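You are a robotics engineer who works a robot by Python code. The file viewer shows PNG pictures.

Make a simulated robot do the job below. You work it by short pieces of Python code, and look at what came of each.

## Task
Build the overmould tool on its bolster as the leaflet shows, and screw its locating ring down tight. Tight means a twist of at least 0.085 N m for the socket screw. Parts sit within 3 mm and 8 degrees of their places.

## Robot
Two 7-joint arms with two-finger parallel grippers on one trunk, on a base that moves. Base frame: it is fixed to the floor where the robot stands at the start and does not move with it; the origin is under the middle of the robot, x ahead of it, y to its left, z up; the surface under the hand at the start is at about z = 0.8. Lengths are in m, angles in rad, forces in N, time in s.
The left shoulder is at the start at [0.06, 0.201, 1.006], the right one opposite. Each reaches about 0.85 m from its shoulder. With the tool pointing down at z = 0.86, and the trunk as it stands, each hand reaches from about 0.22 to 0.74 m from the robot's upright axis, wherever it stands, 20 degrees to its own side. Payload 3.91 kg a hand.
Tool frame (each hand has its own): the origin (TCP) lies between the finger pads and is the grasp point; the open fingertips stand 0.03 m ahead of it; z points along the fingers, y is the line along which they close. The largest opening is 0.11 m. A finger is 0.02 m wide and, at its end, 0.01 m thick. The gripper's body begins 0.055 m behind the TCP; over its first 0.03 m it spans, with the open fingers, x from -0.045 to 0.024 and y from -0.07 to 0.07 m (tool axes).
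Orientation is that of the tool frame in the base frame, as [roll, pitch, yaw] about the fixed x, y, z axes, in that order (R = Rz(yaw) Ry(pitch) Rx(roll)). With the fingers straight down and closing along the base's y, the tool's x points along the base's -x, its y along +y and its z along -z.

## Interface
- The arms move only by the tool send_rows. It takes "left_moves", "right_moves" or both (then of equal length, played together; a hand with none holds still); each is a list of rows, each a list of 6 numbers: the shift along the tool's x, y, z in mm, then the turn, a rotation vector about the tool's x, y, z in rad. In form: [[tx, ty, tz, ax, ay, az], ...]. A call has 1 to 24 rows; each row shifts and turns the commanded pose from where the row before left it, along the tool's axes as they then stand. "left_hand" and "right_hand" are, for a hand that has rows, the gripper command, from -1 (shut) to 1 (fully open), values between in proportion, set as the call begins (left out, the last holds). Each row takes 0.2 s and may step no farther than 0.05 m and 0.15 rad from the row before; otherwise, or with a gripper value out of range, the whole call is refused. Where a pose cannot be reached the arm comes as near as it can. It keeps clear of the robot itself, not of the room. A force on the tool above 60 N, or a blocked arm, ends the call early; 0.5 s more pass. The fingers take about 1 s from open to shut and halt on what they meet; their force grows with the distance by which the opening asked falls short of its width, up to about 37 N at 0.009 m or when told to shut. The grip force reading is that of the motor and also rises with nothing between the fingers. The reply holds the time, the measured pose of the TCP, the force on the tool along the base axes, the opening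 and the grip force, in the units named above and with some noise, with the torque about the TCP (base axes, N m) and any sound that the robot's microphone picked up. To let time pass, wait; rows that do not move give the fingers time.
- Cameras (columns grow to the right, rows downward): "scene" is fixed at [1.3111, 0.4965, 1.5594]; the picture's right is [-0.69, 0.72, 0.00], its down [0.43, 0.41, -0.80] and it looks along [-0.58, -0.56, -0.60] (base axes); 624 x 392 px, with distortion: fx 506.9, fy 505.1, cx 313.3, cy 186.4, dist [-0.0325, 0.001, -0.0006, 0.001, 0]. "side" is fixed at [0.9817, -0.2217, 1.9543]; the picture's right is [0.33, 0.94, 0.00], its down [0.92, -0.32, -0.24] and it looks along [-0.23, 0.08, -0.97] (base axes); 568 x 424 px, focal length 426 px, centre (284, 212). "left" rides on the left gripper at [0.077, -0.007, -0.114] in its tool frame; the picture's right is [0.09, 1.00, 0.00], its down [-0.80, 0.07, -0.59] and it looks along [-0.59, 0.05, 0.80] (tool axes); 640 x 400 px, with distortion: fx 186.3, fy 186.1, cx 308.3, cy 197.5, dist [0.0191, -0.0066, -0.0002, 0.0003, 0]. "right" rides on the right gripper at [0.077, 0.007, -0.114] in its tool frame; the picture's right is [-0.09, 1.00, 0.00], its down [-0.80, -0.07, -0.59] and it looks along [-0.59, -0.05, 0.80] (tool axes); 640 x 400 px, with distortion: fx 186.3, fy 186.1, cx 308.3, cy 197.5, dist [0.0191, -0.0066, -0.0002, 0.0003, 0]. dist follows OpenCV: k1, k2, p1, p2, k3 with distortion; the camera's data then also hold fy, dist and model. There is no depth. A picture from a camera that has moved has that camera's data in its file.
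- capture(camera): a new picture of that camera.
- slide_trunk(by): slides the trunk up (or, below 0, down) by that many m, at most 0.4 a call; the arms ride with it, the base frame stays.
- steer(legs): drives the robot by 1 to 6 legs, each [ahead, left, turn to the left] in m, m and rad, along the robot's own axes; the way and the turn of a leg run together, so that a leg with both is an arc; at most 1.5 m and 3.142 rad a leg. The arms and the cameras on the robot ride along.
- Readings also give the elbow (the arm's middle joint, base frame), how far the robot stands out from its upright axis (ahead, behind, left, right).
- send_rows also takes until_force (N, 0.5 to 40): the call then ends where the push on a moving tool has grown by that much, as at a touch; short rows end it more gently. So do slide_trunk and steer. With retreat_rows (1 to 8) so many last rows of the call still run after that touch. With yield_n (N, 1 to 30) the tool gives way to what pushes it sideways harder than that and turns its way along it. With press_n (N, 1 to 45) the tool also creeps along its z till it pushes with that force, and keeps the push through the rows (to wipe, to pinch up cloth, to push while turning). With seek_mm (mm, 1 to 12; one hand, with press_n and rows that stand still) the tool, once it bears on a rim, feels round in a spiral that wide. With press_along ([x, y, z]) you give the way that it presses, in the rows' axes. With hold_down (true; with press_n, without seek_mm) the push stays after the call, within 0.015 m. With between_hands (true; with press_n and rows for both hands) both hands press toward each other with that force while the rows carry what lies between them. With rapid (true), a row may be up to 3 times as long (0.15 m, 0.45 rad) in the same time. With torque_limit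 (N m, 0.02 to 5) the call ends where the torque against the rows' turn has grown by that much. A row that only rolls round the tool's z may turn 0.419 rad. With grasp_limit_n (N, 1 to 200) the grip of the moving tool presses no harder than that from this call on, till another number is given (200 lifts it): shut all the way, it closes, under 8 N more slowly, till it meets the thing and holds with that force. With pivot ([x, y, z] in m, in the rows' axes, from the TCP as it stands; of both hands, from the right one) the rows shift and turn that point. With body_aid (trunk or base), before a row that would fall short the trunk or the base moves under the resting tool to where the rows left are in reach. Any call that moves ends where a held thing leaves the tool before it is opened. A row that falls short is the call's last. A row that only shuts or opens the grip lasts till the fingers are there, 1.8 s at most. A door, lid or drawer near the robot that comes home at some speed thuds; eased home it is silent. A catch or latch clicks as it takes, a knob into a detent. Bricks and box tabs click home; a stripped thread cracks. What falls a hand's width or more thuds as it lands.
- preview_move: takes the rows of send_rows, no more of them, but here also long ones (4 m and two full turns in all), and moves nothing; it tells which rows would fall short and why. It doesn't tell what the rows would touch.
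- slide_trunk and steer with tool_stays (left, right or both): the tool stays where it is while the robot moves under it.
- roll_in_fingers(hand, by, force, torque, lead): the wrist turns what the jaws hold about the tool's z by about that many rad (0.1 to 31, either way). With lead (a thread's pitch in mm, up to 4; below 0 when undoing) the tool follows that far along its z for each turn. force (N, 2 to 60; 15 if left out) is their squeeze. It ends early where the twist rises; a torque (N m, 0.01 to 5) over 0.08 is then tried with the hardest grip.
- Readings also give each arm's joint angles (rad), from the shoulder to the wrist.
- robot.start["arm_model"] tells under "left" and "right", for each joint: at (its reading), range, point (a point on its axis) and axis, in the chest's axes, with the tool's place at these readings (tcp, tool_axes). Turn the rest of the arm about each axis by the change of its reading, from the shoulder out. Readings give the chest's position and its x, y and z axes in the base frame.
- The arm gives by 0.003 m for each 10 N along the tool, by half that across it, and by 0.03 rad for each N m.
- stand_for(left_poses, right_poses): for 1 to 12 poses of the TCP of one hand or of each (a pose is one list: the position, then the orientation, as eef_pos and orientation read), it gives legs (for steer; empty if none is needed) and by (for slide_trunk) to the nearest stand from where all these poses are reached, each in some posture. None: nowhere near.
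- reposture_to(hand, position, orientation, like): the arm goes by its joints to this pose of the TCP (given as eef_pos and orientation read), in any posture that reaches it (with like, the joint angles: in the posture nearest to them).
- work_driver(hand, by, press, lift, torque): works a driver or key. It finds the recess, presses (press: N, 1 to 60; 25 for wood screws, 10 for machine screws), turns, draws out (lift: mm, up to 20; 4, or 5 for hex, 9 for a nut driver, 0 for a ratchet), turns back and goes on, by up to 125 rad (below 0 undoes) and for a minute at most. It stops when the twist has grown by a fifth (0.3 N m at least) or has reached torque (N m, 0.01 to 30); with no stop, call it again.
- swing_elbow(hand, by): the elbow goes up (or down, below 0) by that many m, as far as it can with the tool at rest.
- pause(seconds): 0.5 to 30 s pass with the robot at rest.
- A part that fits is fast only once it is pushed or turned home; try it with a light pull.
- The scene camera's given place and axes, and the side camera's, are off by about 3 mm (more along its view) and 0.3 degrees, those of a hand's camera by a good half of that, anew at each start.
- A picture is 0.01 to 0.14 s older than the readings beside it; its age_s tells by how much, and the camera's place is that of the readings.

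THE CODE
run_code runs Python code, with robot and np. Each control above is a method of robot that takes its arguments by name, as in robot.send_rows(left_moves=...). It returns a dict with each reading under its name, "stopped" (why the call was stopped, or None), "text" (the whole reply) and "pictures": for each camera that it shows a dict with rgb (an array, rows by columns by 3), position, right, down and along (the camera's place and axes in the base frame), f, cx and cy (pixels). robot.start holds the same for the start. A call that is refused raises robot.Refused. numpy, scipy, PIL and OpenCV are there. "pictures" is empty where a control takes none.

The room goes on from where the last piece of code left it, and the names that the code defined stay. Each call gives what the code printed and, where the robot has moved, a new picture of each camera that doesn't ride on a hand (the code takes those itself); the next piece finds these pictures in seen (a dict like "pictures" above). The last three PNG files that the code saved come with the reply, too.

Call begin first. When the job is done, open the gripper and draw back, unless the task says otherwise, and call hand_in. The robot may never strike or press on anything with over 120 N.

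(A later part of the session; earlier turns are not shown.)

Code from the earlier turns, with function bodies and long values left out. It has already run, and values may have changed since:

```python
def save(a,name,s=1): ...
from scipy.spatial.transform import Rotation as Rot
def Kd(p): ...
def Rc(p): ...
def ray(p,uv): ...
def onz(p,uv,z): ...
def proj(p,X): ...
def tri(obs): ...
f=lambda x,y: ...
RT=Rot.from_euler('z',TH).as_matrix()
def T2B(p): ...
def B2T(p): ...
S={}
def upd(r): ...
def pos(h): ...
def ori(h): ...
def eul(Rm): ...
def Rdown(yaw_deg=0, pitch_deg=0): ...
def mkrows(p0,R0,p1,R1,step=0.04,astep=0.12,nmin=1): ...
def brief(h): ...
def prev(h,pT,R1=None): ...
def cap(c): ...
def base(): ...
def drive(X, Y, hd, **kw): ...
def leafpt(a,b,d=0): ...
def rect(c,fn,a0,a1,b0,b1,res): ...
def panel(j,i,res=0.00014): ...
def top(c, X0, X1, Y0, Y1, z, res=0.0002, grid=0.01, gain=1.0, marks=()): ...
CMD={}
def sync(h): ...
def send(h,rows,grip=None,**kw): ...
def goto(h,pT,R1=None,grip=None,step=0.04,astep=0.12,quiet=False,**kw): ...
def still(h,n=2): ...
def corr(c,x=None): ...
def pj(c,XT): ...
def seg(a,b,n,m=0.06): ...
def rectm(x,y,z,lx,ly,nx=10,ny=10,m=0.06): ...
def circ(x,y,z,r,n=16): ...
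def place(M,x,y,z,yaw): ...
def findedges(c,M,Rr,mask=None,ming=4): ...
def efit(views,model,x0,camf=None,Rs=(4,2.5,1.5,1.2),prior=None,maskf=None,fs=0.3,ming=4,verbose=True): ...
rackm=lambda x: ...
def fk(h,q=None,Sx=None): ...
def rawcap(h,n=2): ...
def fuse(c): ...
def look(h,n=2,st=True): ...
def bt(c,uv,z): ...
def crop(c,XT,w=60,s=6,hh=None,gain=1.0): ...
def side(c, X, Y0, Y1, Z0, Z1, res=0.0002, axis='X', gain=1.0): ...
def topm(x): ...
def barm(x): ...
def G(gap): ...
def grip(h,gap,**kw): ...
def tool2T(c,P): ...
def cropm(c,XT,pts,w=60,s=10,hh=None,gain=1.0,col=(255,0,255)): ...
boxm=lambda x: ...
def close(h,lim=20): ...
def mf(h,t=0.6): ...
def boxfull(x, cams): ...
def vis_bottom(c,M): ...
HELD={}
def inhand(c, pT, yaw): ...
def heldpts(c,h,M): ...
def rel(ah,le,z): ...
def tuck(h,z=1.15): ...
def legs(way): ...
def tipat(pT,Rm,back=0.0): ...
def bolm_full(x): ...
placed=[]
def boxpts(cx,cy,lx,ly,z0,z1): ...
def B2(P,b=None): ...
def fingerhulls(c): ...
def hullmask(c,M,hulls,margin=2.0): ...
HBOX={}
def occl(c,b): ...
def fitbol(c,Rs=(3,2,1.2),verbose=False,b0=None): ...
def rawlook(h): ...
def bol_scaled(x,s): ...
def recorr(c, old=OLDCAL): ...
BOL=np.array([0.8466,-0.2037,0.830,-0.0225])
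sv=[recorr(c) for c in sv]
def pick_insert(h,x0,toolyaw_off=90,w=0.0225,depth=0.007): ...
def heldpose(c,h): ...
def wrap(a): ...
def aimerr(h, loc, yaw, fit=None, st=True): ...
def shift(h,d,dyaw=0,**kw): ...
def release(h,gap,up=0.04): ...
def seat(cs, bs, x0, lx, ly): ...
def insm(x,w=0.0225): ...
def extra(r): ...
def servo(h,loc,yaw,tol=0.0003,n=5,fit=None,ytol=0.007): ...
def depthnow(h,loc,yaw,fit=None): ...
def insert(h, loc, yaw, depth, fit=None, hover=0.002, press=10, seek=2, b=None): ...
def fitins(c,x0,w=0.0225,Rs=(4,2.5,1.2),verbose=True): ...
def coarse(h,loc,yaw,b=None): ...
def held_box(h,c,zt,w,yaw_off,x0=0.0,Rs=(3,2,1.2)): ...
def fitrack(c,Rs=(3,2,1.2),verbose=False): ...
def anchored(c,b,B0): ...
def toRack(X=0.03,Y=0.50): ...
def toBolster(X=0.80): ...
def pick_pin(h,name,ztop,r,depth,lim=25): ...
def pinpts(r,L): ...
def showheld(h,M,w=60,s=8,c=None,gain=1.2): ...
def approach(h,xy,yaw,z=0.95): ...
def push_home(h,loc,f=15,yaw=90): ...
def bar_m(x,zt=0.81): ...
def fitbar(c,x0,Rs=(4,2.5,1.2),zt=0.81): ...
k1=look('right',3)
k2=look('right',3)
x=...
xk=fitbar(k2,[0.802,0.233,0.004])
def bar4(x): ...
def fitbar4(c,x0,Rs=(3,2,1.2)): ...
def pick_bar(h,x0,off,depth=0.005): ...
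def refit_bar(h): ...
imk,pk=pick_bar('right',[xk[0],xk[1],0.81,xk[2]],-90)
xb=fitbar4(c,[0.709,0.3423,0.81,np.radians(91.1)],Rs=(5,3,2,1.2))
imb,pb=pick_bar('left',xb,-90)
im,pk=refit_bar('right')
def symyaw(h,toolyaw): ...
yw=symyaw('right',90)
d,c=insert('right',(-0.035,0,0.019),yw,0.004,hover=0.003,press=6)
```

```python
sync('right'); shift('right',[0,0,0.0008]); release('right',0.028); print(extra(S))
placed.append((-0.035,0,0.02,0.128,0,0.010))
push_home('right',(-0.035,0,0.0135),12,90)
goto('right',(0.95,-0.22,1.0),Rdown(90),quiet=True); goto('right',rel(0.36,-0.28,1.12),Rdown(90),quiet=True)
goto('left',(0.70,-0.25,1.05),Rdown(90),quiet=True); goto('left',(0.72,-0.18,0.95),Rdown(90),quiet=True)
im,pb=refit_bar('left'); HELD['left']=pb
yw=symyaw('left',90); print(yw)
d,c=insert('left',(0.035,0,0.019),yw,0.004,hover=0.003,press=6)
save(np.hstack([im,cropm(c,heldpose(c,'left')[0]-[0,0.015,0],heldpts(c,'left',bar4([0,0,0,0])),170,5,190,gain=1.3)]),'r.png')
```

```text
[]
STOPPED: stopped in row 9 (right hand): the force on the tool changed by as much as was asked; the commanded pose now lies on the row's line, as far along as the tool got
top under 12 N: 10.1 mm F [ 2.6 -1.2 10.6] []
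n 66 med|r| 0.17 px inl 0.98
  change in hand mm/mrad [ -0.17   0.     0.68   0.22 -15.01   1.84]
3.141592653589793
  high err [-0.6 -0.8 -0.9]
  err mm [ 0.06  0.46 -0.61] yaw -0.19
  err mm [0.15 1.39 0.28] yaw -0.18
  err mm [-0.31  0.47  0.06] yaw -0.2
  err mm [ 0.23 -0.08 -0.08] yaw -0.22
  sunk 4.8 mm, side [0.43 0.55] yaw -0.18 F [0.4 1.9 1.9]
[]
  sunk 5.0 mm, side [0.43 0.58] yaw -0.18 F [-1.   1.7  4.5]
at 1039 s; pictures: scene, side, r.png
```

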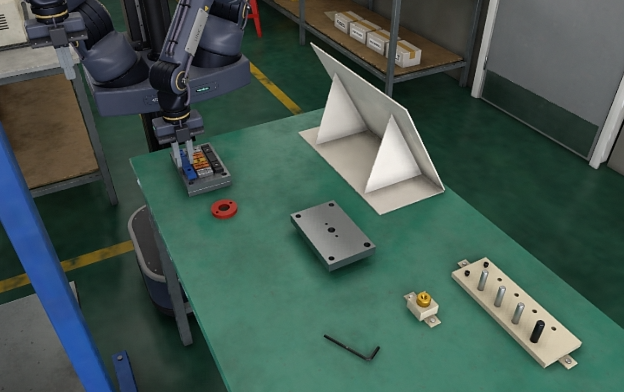

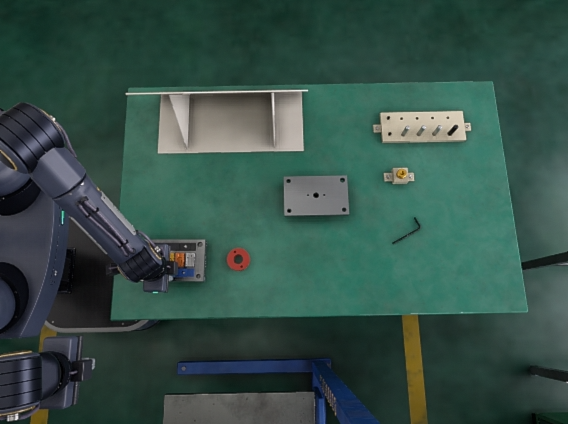

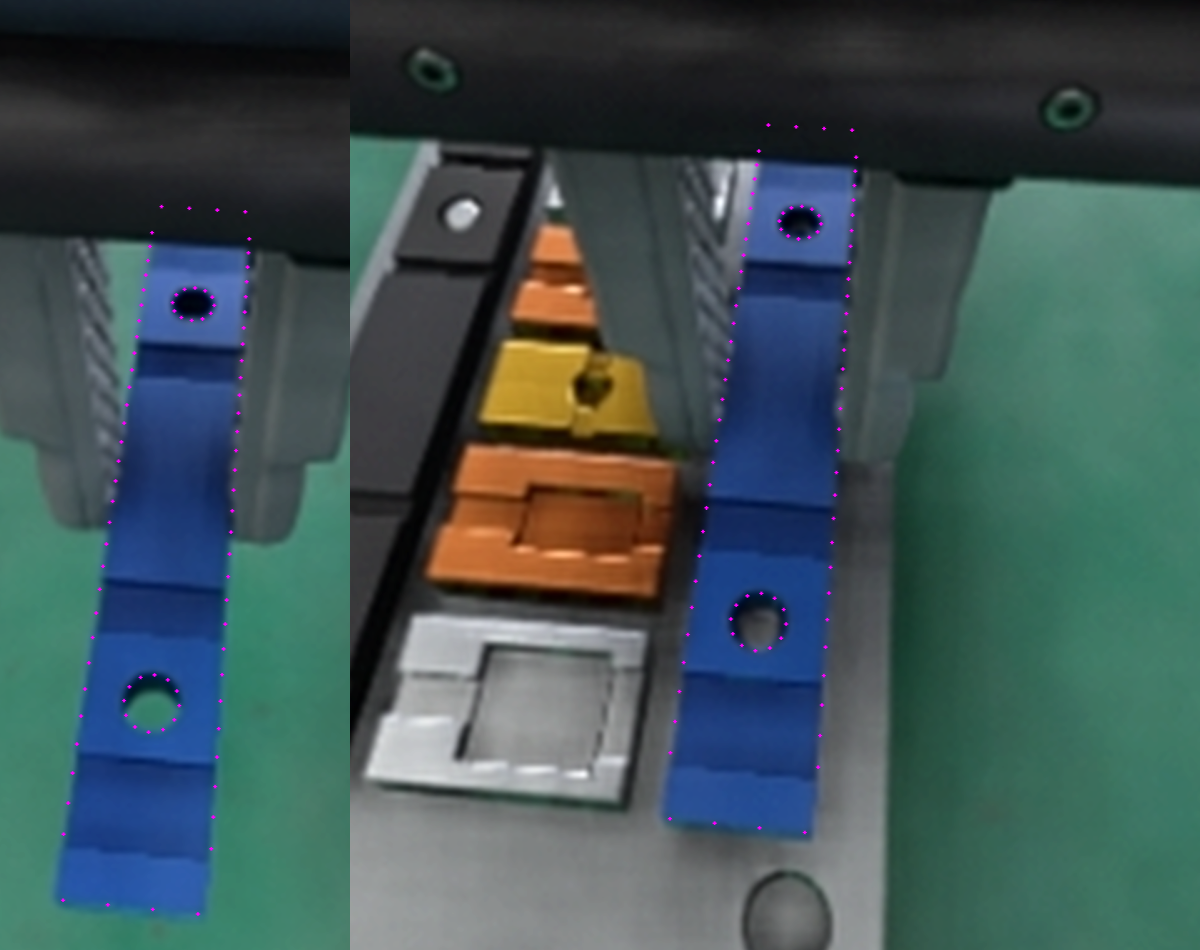

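```python
sync('left'); shift('left',[0,0,0.0008]); release('left',0.028)
placed.append((0.035,0,0.02,0.128,0,0.010))
push_home('left',(0.035,0,0.0135),12,90)
goto('left',(0.88,-0.2035,0.92),Rdown(0),grip=1,quiet=True); c=look('left',3); b=fitbol(c,verbose=True); print(b)
save(top(c,0.78,0.91,-0.30,-0.11,0.84,0.00016),'t.png')
rv=[]
for p,yw in [((0.88,-0.05,0.89),0),((0.846,-0.05,0.89),45),((0.83,0.0,0.89),90),((0.83,-0.04,0.90),90)]:
    goto('left',p,Rdown(yw),quiet=True); rv.append(look('left',3))
ringm=lambda x: place(np.vstack([circ(0,0,0,x[4],40),circ(0,0,0,x[5],24),circ(0,x[6],0,x[7],10),circ(0,-x[6],0,x[7],10)]),*x[:4])
save(np.hstack([top(c,0.80,0.89,-0.075,0.015,0.81,0.00013) for c in (rv[0],rv[2])]),'r.png')
goto('left',(0.72,-0.22,1.02),Rdown(90),quiet=True)
```

```text
STOPPED: stopped in row 10 (left hand): the force on the tool changed by as much as was asked; the commanded pose now lies on the row's line, as far along as the tool got
top under 12 N: 10.1 mm F [-0.1 -0.7 11.3] []
n 116 med|r| 0.10 px inl 1.00
[ 0.8471 -0.204   0.8294 -0.0216]
at 1061 s; pictures: scene, side, t.png, r.png
```

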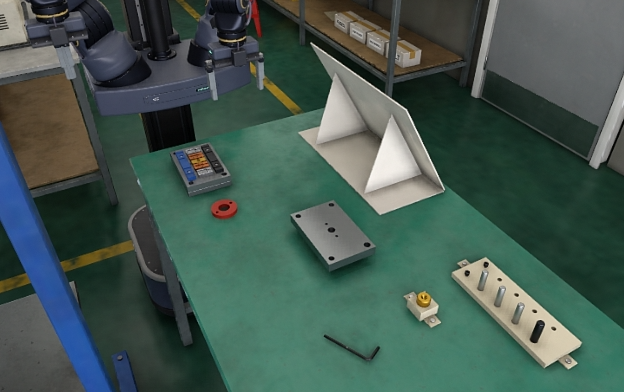

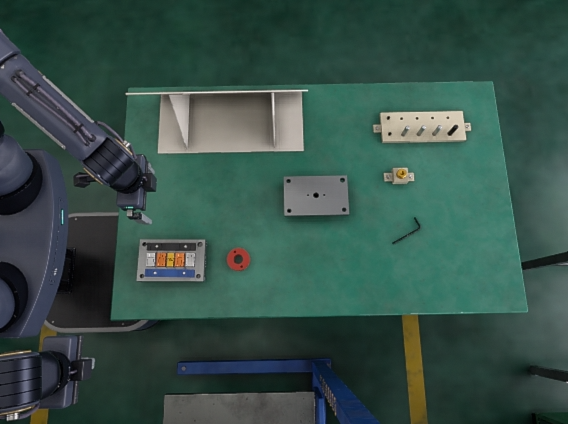

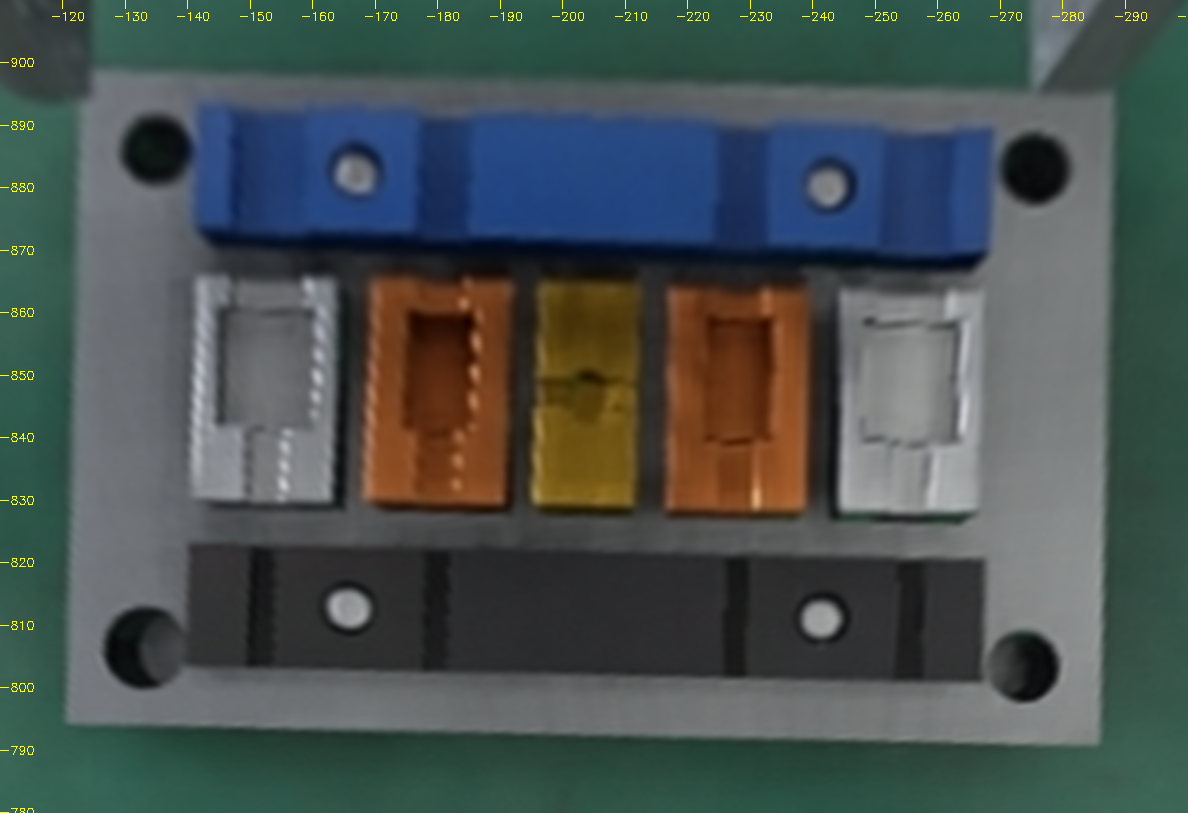

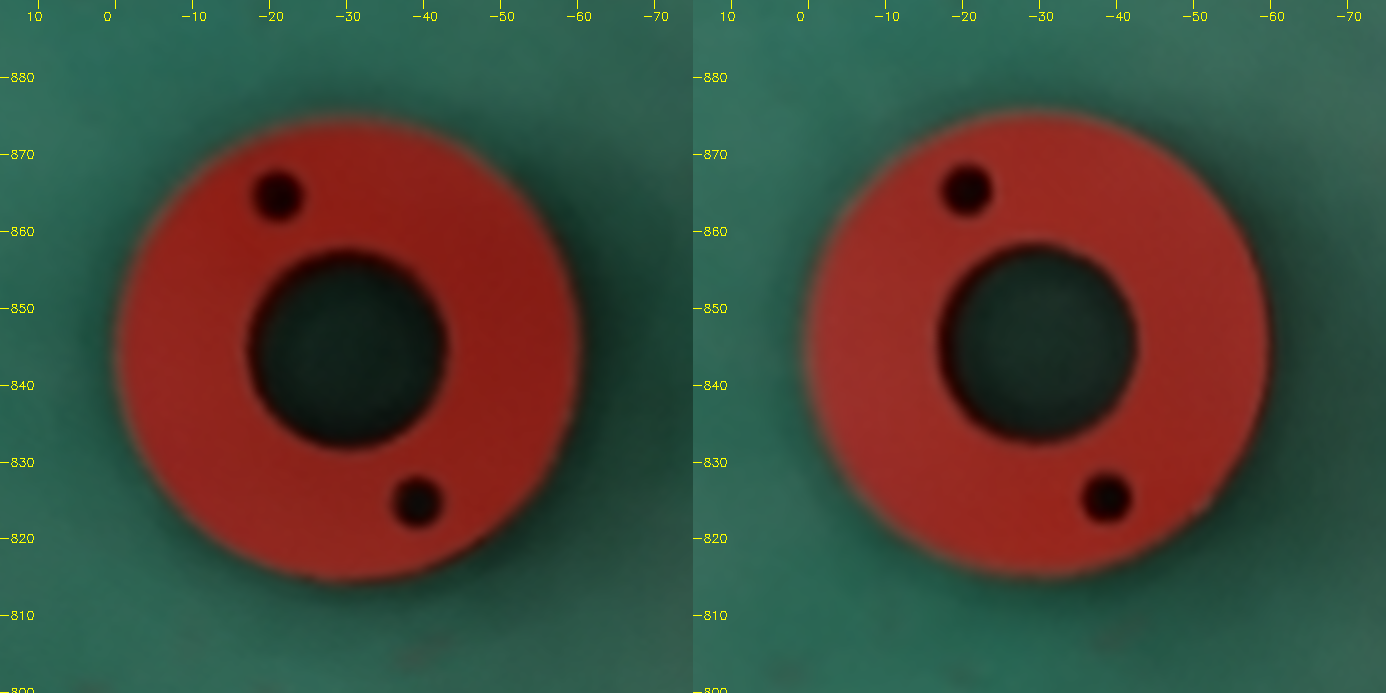

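```python
toRack()
PL=0.057
im0=pick_pin('left','p0',0.860,0.007,0.018,37); HBOX['left']=boxpts(0,0,0.014,0.014,-0.058,0)
goto('left',(0.50,0.66,0.97),quiet=True); im1=showheld('left',pinpts(0.007,PL),60,6); tuck('left')
im2=pick_pin('right','p3',0.860,0.006,0.018,37); HBOX['right']=boxpts(0,0,0.012,0.012,-0.058,0)
goto('right',(0.50,0.32,0.97),quiet=True); im3=showheld('right',pinpts(0.006,PL),60,6)
save(np.hstack([im0,im1,im2,im3]),'r.png')
```

```text
base [-0.158 -0.742  0.527] stopped None
base [-0.162  0.478  0.356] stopped None
base [0.031 0.506 0.527] stopped None
  pick err [ 2.   0.5 -4.7]
  pick err [ 0.9  0.6 -0.2]
  pick err [-0.5  0.2 -0.7]
closed left T=[0.4968 0.5802 0.8711] yaw=-0.1 z=[-0.001  0.001 -1.   ] F=[ 0.2  0.2 -0.8] gap=0.0129 g=37.2
  in hand [ 1.56  0.34 11.79]
  F [-0.6 -0.5 -0.7]
  pick err [-1.3 -1.1 -2.7]
  pick err [-0.4 -0.3 -0.2]
closed right T=[0.494  0.4438 0.8723] yaw=-0.0 z=[ 0.001  0.002 -1.   ] F=[ 0.5  1.5 -0.8] gap=0.0104 g=37.4
  in hand [-0.24  0.08 11.54]
  F [-0.9  0.  -0.6]
at 1109 s; pictures: scene, side, r.png
```

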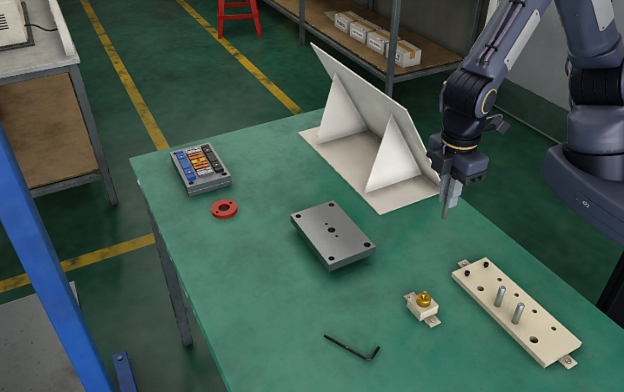

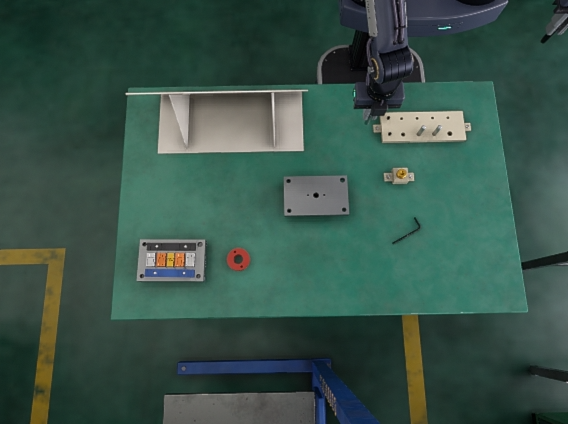

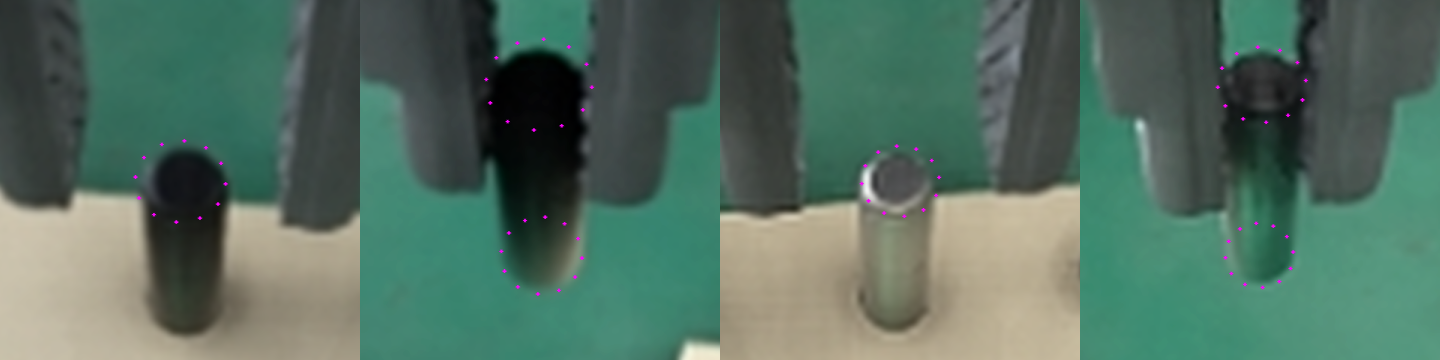

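```python
toBolster(0.80)
goto('right',rel(0.36,-0.28,1.15),quiet=True)
PL=0.058
goto('left',(0.72,-0.2,1.05),Rdown(130),quiet=True)
approach('left',(-0.042,0.074),170,1.0)
d,c=insert('left',(-0.042,0.074,PL),np.radians(170),0.02,hover=0.003,press=12)
save(cropm(c,heldpose(c,'left')[0]-[0,0,0.02],heldpts(c,'left',pinpts(0.007,PL)),140,6),'r.png')
```

```text
base [-0.14  -0.747 90.195] stopped None
base [ 0.345 -0.748 90.138] stopped None
base [ 0.795 -0.735 90.195] stopped None
base [ 0.804 -0.648 90.023] stopped None
  high err [-0.1 -1.7  0. ]
  err mm [ 0.06  0.54 -2.48] yaw 0.23
  err mm [ 0.17 -0.08  0.05] yaw 0.23
STOPPED: stopped in row 16 (left hand): the force on the tool changed by as much as was asked; the commanded pose now lies on the row's line, as far along as the tool got
  sunk 16.3 mm, side [-0.03 -0.49] yaw 0.24 F [ 1.6  0.1 -0.7]
  sunk 16.5 mm, side [ 0.13 -0.06] yaw 0.25 F [0.1 0.3 6.8]
[]
  sunk 16.5 mm, side [ 0.15 -0.1 ] yaw 0.25 F [ 0.6 -1.5 10.6]
at 1146 s; pictures: scene, side, r.png
```

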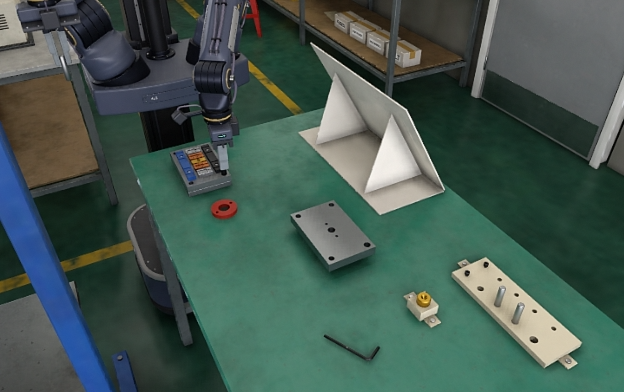

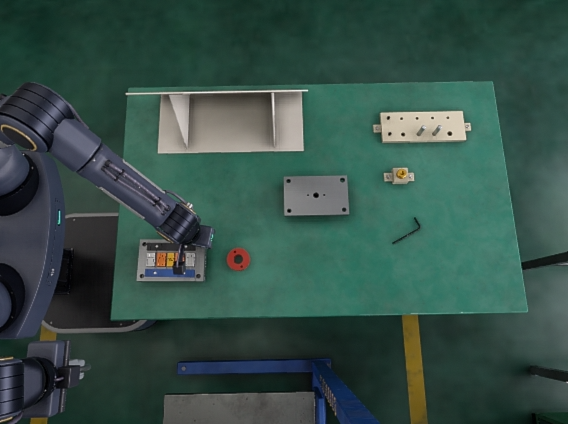

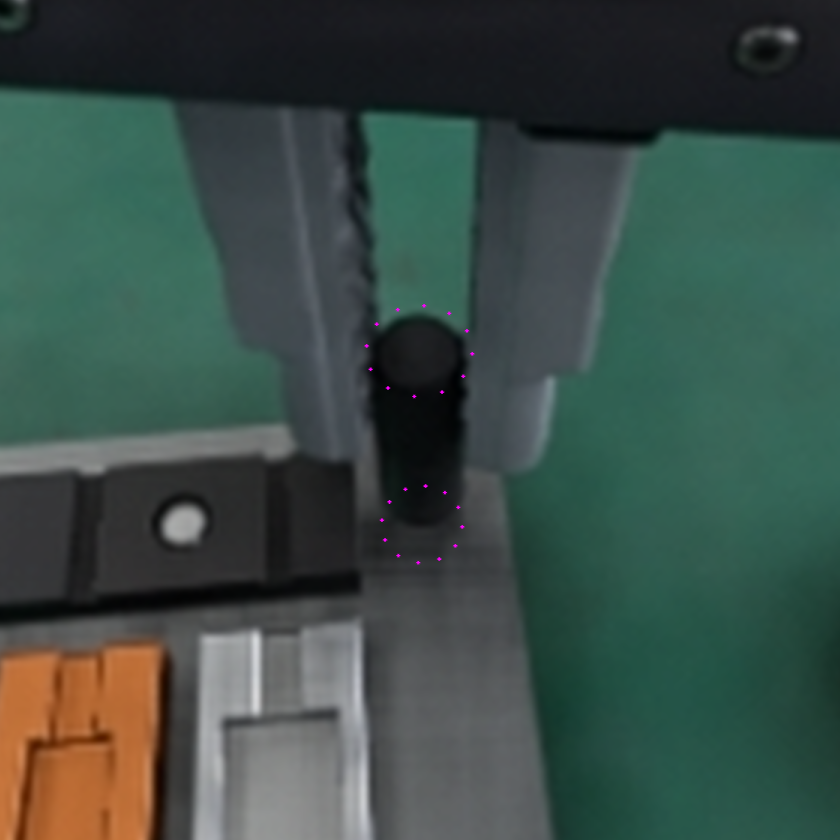

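```python
release('left',0.026,0.06); placed.append((-0.042,0.074,0.014,0.014,0,0.042))
goto('left',(0.70,-0.22,1.03),Rdown(130),quiet=True); goto('left',rel(0.33,0.27,1.15),Rdown(90),quiet=True)
goto('right',(0.95,-0.2,1.05),Rdown(45),quiet=True)
approach('right',(0.042,0.074),0,1.0)
d,c=insert('right',(0.042,0.074,PL),0,0.016,hover=0.003,press=12); assert d>0.0148
im=cropm(c,heldpose(c,'right')[0]-[0,0,0.02],heldpts(c,'right',pinpts(0.006,PL)),120,5)
release('right',0.024,0.06); placed.append((0.042,0.074,0.012,0.012,0,0.042))
goto('right',(0.95,-0.2,1.03),Rdown(45),quiet=True)
save(im,'r.png')
```

```text
left T=[ 0.5291 -0.3186  1.1467] yaw=89.8 z=[ 0.006 -0.003 -1.   ] F=[-0.8  0.5  0.2] gap=0.0258 g=0.1 err 5.8mm 0.4deg
  high err [-0.7  1.   0.3]
  err mm [ 1.   -0.55 -1.26] yaw 0.23
  err mm [-0.2  -0.01 -0.7 ] yaw 0.23
  sunk 16.1 mm, side [ 0.48 -0.54] yaw 0.20 F [ 0.6 -0.9  0.2]
[]
  sunk 16.2 mm, side [ 0.61 -0.62] yaw 0.20 F [ 1.4 -2.1 11.4]
at 1171 s; pictures: scene, side, r.png
```

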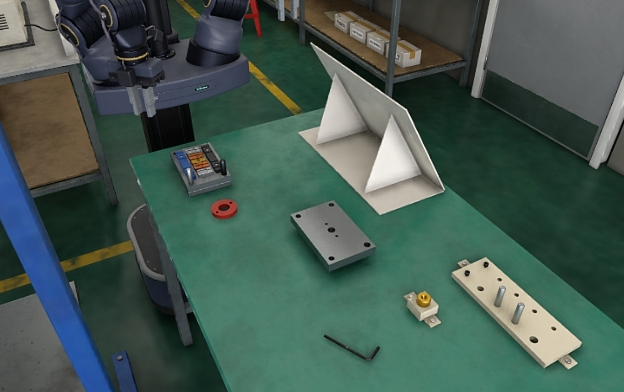

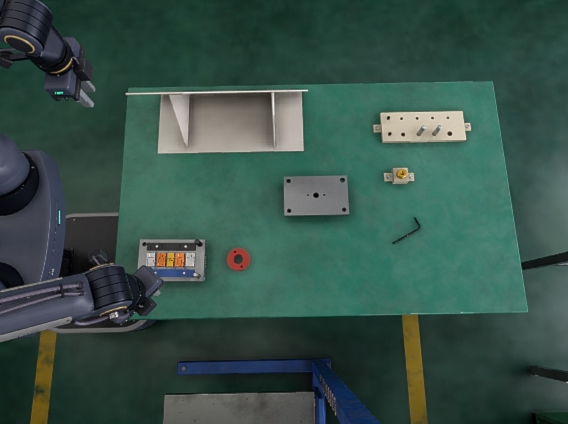

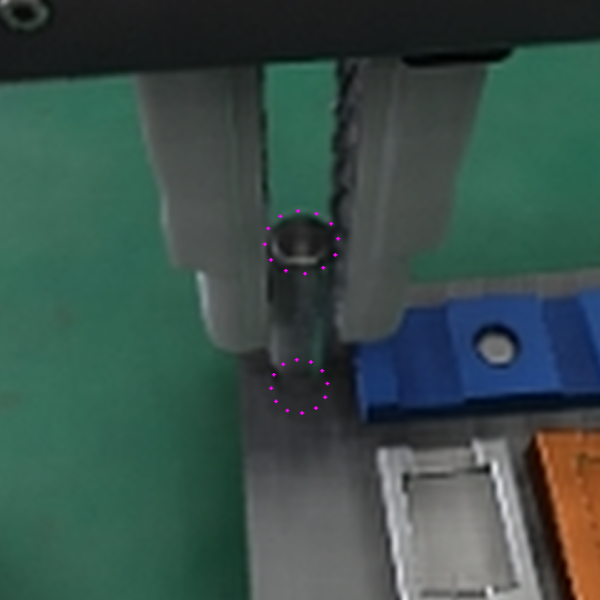

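```python
assert HELD['right'] is None and HELD['left'] is None
toRack()
im0=pick_pin('left','p1',0.860,0.006,0.018,37); HBOX['left']=boxpts(0,0,0.012,0.012,-0.058,0)
goto('left',(0.50,0.66,0.97),quiet=True); im1=showheld('left',pinpts(0.006,PL),60,6); tuck('left')
im2=pick_pin('right','p2',0.860,0.006,0.018,37); HBOX['right']=boxpts(0,0,0.012,0.012,-0.058,0)
goto('right',(0.50,0.32,0.97),quiet=True); im3=showheld('right',pinpts(0.006,PL),60,6)
save(np.hstack([im0,im1,im2,im3]),'r.png')
toBolster(0.80)
```

```text
base [-0.147 -0.743 -0.676] stopped None
base [-0.148  0.509 -0.447] stopped None
base [ 0.026  0.506 -0.447] stopped None
  pick err [ 0.6  0.  -3.1]
  pick err [-0.   0.5  0.4]
closed left T=[0.4946 0.5351 0.8718] yaw=0.1 z=[-0.003 -0.001 -1.   ] F=[-0.1  0.5  0.1] gap=0.0107 g=37.0
  in hand [-0.2   0.34 11.79]
  F [-0.5  0.3  0.5]
  pick err [ 0.8 -1.1 -3. ]
  pick err [-0.7 -1.4  0.1]
  pick err [ 0.6 -0.9  0.5]
closed right T=[0.4948 0.4887 0.8723] yaw=-0.3 z=[-0.001 -0.002 -1.   ] F=[ 0.6  0.4 -0.1] gap=0.0104 g=37.0
  in hand [-0.33  0.55 12.59]
  F [ 0.9  0.2 -1.4]
base [-0.133 -0.734 90.253] stopped None
base [ 0.351 -0.745 90.023] stopped None
base [ 0.801 -0.734 89.909] stopped None
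base [ 0.799 -0.655 89.966] stopped None
at 1242 s; pictures: scene, side, r.png
```

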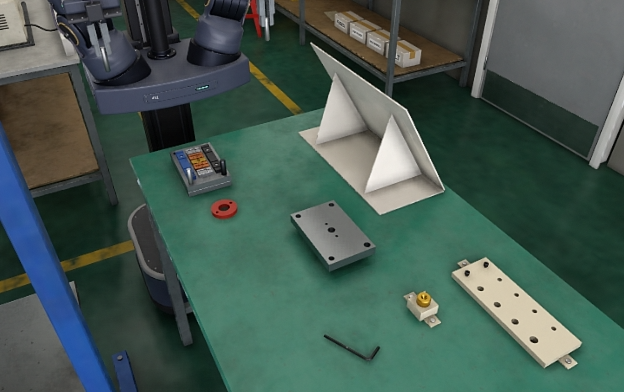

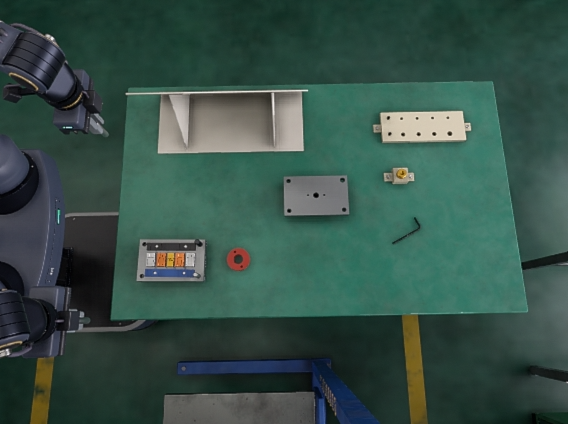

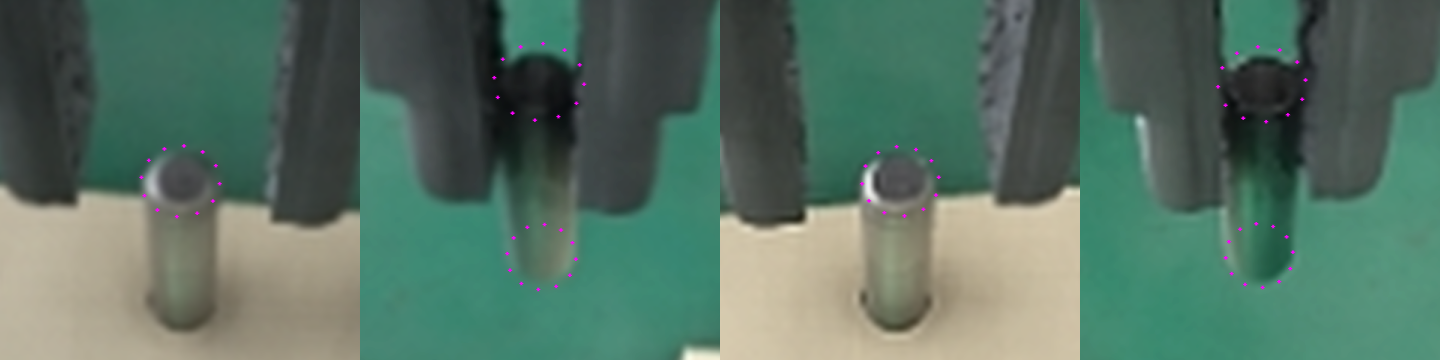

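```python
goto('right',rel(0.36,-0.28,1.15),quiet=True)
goto('left',(0.72,-0.27,1.05),Rdown(130),quiet=True)
approach('left',(-0.042,-0.074),170,1.0)
d,c=insert('left',(-0.042,-0.074,PL),np.radians(170),0.016,hover=0.003,press=12); assert d>0.0148
release('left',0.024,0.06); placed.append((-0.042,-0.074,0.012,0.012,0,0.042))
goto('left',(0.70,-0.27,1.03),Rdown(130),quiet=True); goto('left',rel(0.33,0.27,1.15),Rdown(90),quiet=True)
goto('right',(0.95,-0.27,1.05),Rdown(45),quiet=True)
approach('right',(0.042,-0.074),0,1.0)
d,c=insert('right',(0.042,-0.074,PL),0,0.016,hover=0.003,press=12); assert d>0.0148
release('right',0.024,0.06); placed.append((0.042,-0.074,0.012,0.012,0,0.042))
pv=[]
for p,yw in [((0.88,-0.2035,0.93),0),((0.846,-0.2,0.93),45),((0.846,-0.2,0.93),90),((0.846,-0.2,0.93),135),((0.81,-0.2035,0.93),180)]:
    goto('right',p,Rdown(yw),grip=1,quiet=True); c=look('right',3); pv.append(anchored(c,fitbol(c),BOL))
for a in(-1,1):
    for b_ in(1,-1):
        p=B2((a*0.042,b_*0.074,0.042))[0]; r0=0.0052 if (a,b_)==(-1,1) else 0.0043
        x=efit(pv,lambda x:circ(*x,16),np.r_[p,r0],Rs=(1.2,1.0),verbose=False); print(a,b_,((x[:3]-p)*1000).round(2),x[3])
save(crop(pv[0],BOL[:3]+[0,0,0.01],260,5,170),'r.png')
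goto('right',(0.92,-0.25,1.03),Rdown(135),quiet=True)
```

```text
high err [-0.1  0.1 -1.5]
  err mm [ 1.59  0.42 -0.6 ] yaw 0.26
  err mm [-0.57 -0.06 -0.25] yaw -0.26
  err mm [-0.53 -0.03 -0.21] yaw -0.26
  err mm [ 0.11 -0.52  0.4 ] yaw -0.24
  err mm [-0.12 -0.56  0.17] yaw -0.26
STOPPED: stopped in row 15 (left hand): the force on the tool changed by as much as was asked; the commanded pose now lies on the row's line, as far along as the tool got
  sunk 15.9 mm, side [-0.52  0.13] yaw 0.25 F [0.7 0.7 0. ]
[]
  sunk 16.0 mm, side [-0.43 -0.04] yaw 0.26 F [ 0.3 -1.5  9.4]
left T=[ 0.6971 -0.2735  1.0262] yaw=130.0 z=[ 0.006  0.001 -1.   ] F=[-0.1 -0.   0.2] gap=0.0243 g=0.1 err 5.9mm 0.4deg
right T=[ 0.8866 -0.2833  0.9275] yaw=-1.2 z=[ 0.002  0.004 -1.   ] F=[-0.5 -0.4 -1. ] gap=0.0104 g=37.3 err 5.1mm 0.2deg
  high err [ 0.2  3.6 -1.9]
  err mm [-1.12  0.31 -0.47] yaw -0.09
  err mm [ 0.09 -0.3   0.43] yaw -0.09
  err mm [ 0.1  -0.27  0.5 ] yaw -0.09
STOPPED: stopped in row 15 (right hand): the force on the tool changed by as much as was asked; the commanded pose now lies on the row's line, as far along as the tool got
  sunk 15.8 mm, side [ 0.12 -0.23] yaw -0.06 F [ 0.  -2.1 -1. ]
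[]
  sunk 16.0 mm, side [ 0.25 -0.31] yaw -0.09 F [ 1.1 -2.6 12.9]
-1 1 [-0.53 -0.46  0.32] 0.005249317828575475
-1 -1 [-0.33 -0.33 -0.36] 0.004338329083248311
1 1 [ 0.11 -0.01  0.73] 0.004658229255449613
1 -1 [ 0.06 -0.05 -0.21] 0.004342758075546783
at 1297 s; pictures: scene, side, r.png
```

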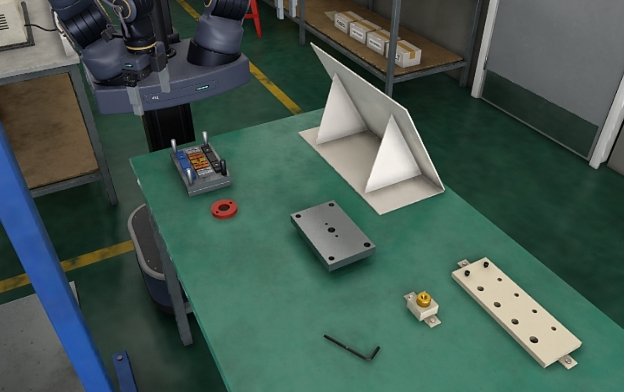

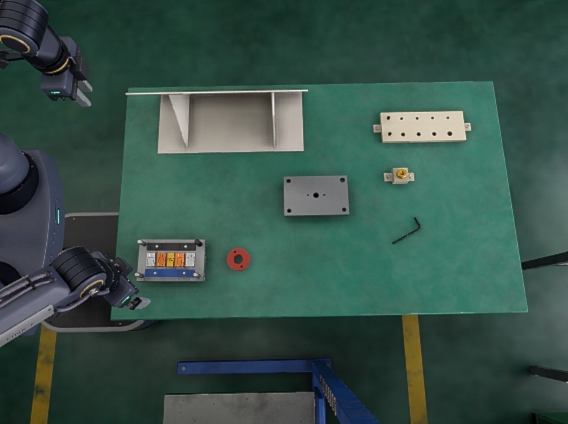

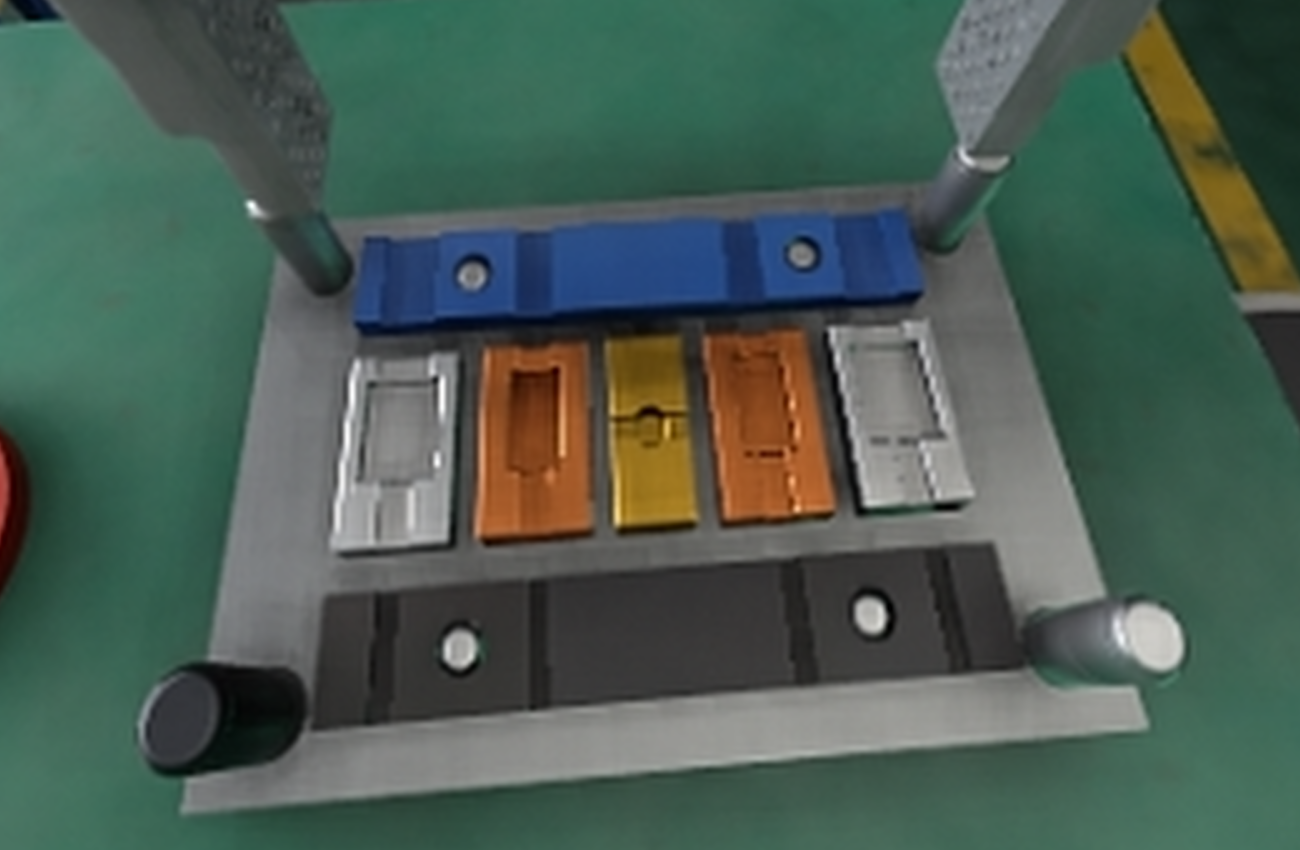

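```python
TILT=8
def plate_poses(P,yaw,out=0.0):
    # P: centre of the plate's top face (table frame); returns TCP poses (table pos, base rotation)
    o={}
    for h,s in(('left',1),('right',-1)):
        Rm=Rdown(np.degrees(yaw)-90*s,TILT); cpt=np.array(P)+Rot.from_euler('z',yaw).apply([0,s*(0.087+out),-0.020])
        o[h]=(cpt-B2T(Rm@[-0.01,0,0.026]),Rm)
    return o
def send2(rl,rr,**kw):
    r=upd(robot.send_rows(left_moves=rl,right_moves=rr,**kw))
    for h,rows in(('left',rl),('right',rr)):
        p,Rm=CMD[h]
        for w in rows:
            p=p+Rm@np.array(w[:3])/1000; Rm=Rm@Rot.from_rotvec(w[3:]).as_matrix()
        CMD[h]=(p,Rm)
    if r['stopped']: print('STOPPED:',r['stopped'])
    return r
def goto2(o,step=0.03,astep=0.1,preview=False,**kw):
    for h in o:
        if np.linalg.norm(CMD[h][0]-pos(h))>0.005: sync(h)
    n=max(len(mkrows(*CMD[h],T2B(o[h][0]),o[h][1],step,astep)) for h in o)
    R={h:mkrows(*CMD[h],T2B(o[h][0]),o[h][1],step,astep,n) for h in o}
    if preview: print(robot.preview_move(left_moves=R['left'][:24],right_moves=R['right'][:24])['text']); return
    for i in range(0,n,24):
        r=send2(R['left'][i:i+24],R['right'][i:i+24],**kw)
        if r['stopped']: break
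    for h in o: print(brief(h),'err',((B2T(pos(h))-o[h][0])*1000).round(1),'elbow',B2T(S[h+'_elbow']).round(2))
tuck('left'); tuck('right')
legs([(0.80,-0.745,90)]); legs([(0.52,-0.80,90)]); legs([(0.52,-0.80,30)])
b=base(); Pc=rel(0.42,0,1.0)
goto('left',rel(0.42,0.2,1.05),Rdown(-20),grip=G(0.06),quiet=True); goto('right',rel(0.42,-0.2,1.05),Rdown(80),grip=G(0.06),quiet=True)
o=plate_poses(rel(0.42,0,0.96),np.radians(b[2])); goto2(o,preview=True); goto2(o)
print(S['stands out'])
```

```text
base [ 0.796 -0.745 90.023] stopped None
base [ 0.521 -0.799 90.081] stopped None
base [ 0.518 -0.8   29.863] stopped None
every row is in reach
left T=[ 0.8308 -0.5015  0.9645] yaw=-60.4 z=[ 0.067 -0.123 -0.99 ] F=[-0.2  1.1  0.4] gap=0.0593 g=0.1 err [-1.4  1.7  0.1] elbow [ 0.59 -0.42  1.37]
right T=[ 0.9307 -0.6758  0.9638] yaw=119.9 z=[-0.066  0.121 -0.99 ] F=[-0.5  0.2  0.4] gap=0.0603 g=0.1 err [-1.7  1.9 -0.6] elbow [ 0.9  -0.94  1.36]
[0.476, 0.287, 0.372, 0.384]
at 1313 s; pictures: scene, side
```

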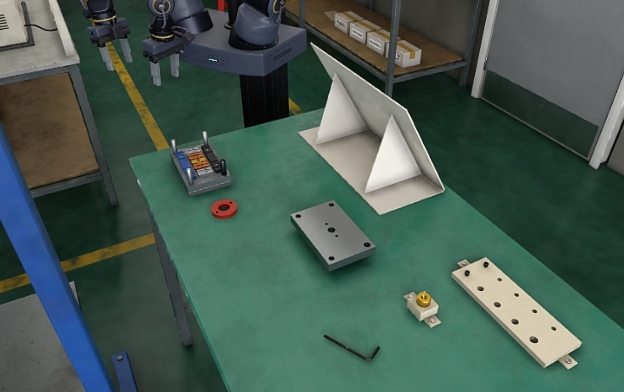

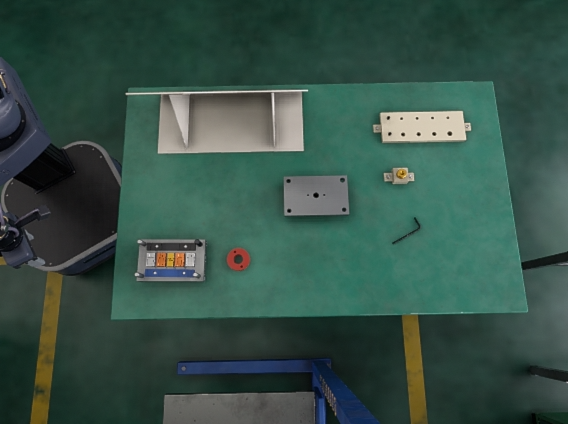

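```python
def rigid_rows(c0,d,rv,step=0.02,astep=0.05):
    # both commanded poses moved as one body: centre c0 (table), shift d, rotation vector rv (table axes)
    n=max(1,int(np.ceil(max(np.linalg.norm(d)/step,np.linalg.norm(rv)/astep)))); R={}
    for h in('left','right'):
        p0,R0=CMD[h]; p,Rm=p0,R0; R[h]=[]
        for i in range(1,n+1):
            Q=Rot.from_rotvec(T2B(rv)*i/n).as_matrix(); p1=T2B(c0)+T2B(d)*i/n+Q@(p0-T2B(c0)); R1=Q@R0
            R[h].append([float(v) for v in np.r_[Rm.T@(p1-p)*1000,Rot.from_matrix(Rm.T@R1).as_rotvec()]]); p,Rm=p1,R1
    return R
def rigid(c0,d,rv=(0,0,0),step=0.02,astep=0.05,**kw):
    R=rigid_rows(np.array(c0,float),np.array(d,float),np.array(rv,float),step,astep)
    for i in range(0,len(R['left']),24):
        r=send2(R['left'][i:i+24],R['right'][i:i+24],**kw)
        if r['stopped']: break
    return r
legs([(0.55,-0.70,30)])
b=base(); Pc=rel(0.42,0,0.96); o=plate_poses(Pc,np.radians(b[2]),0.004); goto2(o)
Pt=np.r_[BOL[:2],0.96]
rigid(Pc,Pt-Pc,(0,0,BOL[3]-np.radians(b[2])))
o=plate_poses(Pt,BOL[3],0.004); goto2(o)
o=plate_poses(np.r_[BOL[:2],0.896],BOL[3],0.004); goto2(o)
send2([[0]*6],[[0]*6]); cl=look('left',st=False); cr=look('right',st=False)
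goto2(plate_poses(np.r_[BOL[:2],0.86],BOL[3],0.004),preview=True)
print(S['left_joint angles'],S['right_joint angles'])
save(np.vstack([c['rgb'][::-1,::-1][150:] for c in (cl,cr)]),'r.png',2)
```

```text
base [ 0.549 -0.7   30.436] stopped None
left T=[ 0.8585 -0.3978  0.9642] yaw=-59.7 z=[ 0.068 -0.124 -0.99 ] F=[ 0.   0.  -0.1] gap=0.0593 g=0.0 err [ 0.2 -0.6 -0.2] elbow [ 0.61 -0.31  1.37]
right T=[ 0.9646 -0.5785  0.9649] yaw=120.3 z=[-0.072  0.121 -0.99 ] F=[0.8 0.8 0.3] gap=0.0603 g=0.0 err [ 0.4 -1.   0.5] elbow [ 0.93 -0.84  1.36]
left T=[ 0.847  -0.1004  0.9658] yaw=-91.0 z=[-0.004 -0.141 -0.99 ] F=[-0.9  0.1  0.2] gap=0.0593 g=0.1 err [-1.9 -1.1  1.4] elbow [ 0.59 -0.22  1.28]
right T=[ 0.8443 -0.3073  0.9639] yaw=89.0 z=[-0.     0.141 -0.99 ] F=[-0.8 -0.5  0.6] gap=0.0603 g=0.0 err [ 0.   0.9 -0.5] elbow [ 0.85 -0.62  1.31]
left T=[ 0.847  -0.0997  0.9019] yaw=-91.0 z=[-0.006 -0.142 -0.99 ] F=[ 0.5 -0.2 -0.1] gap=0.0593 g=0.1 err [-1.9 -0.5  1.5] elbow [ 0.6  -0.21  1.25]
right T=[ 0.8416 -0.3089  0.8998] yaw=89.0 z=[-0.     0.141 -0.99 ] F=[-0.  -0.2  0.6] gap=0.0603 g=0.2 err [-2.6 -0.7 -0.6] elbow [ 0.86 -0.6   1.28]
every row is in reach
[0.527, 0.932, 0.374, 1.145, -0.59, 1.173, -2.147] [-0.614, 1.225, 0.223, 1.271, -0.593, 0.845, 0.106]
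at 1321 s; pictures: scene, side, r.png
```

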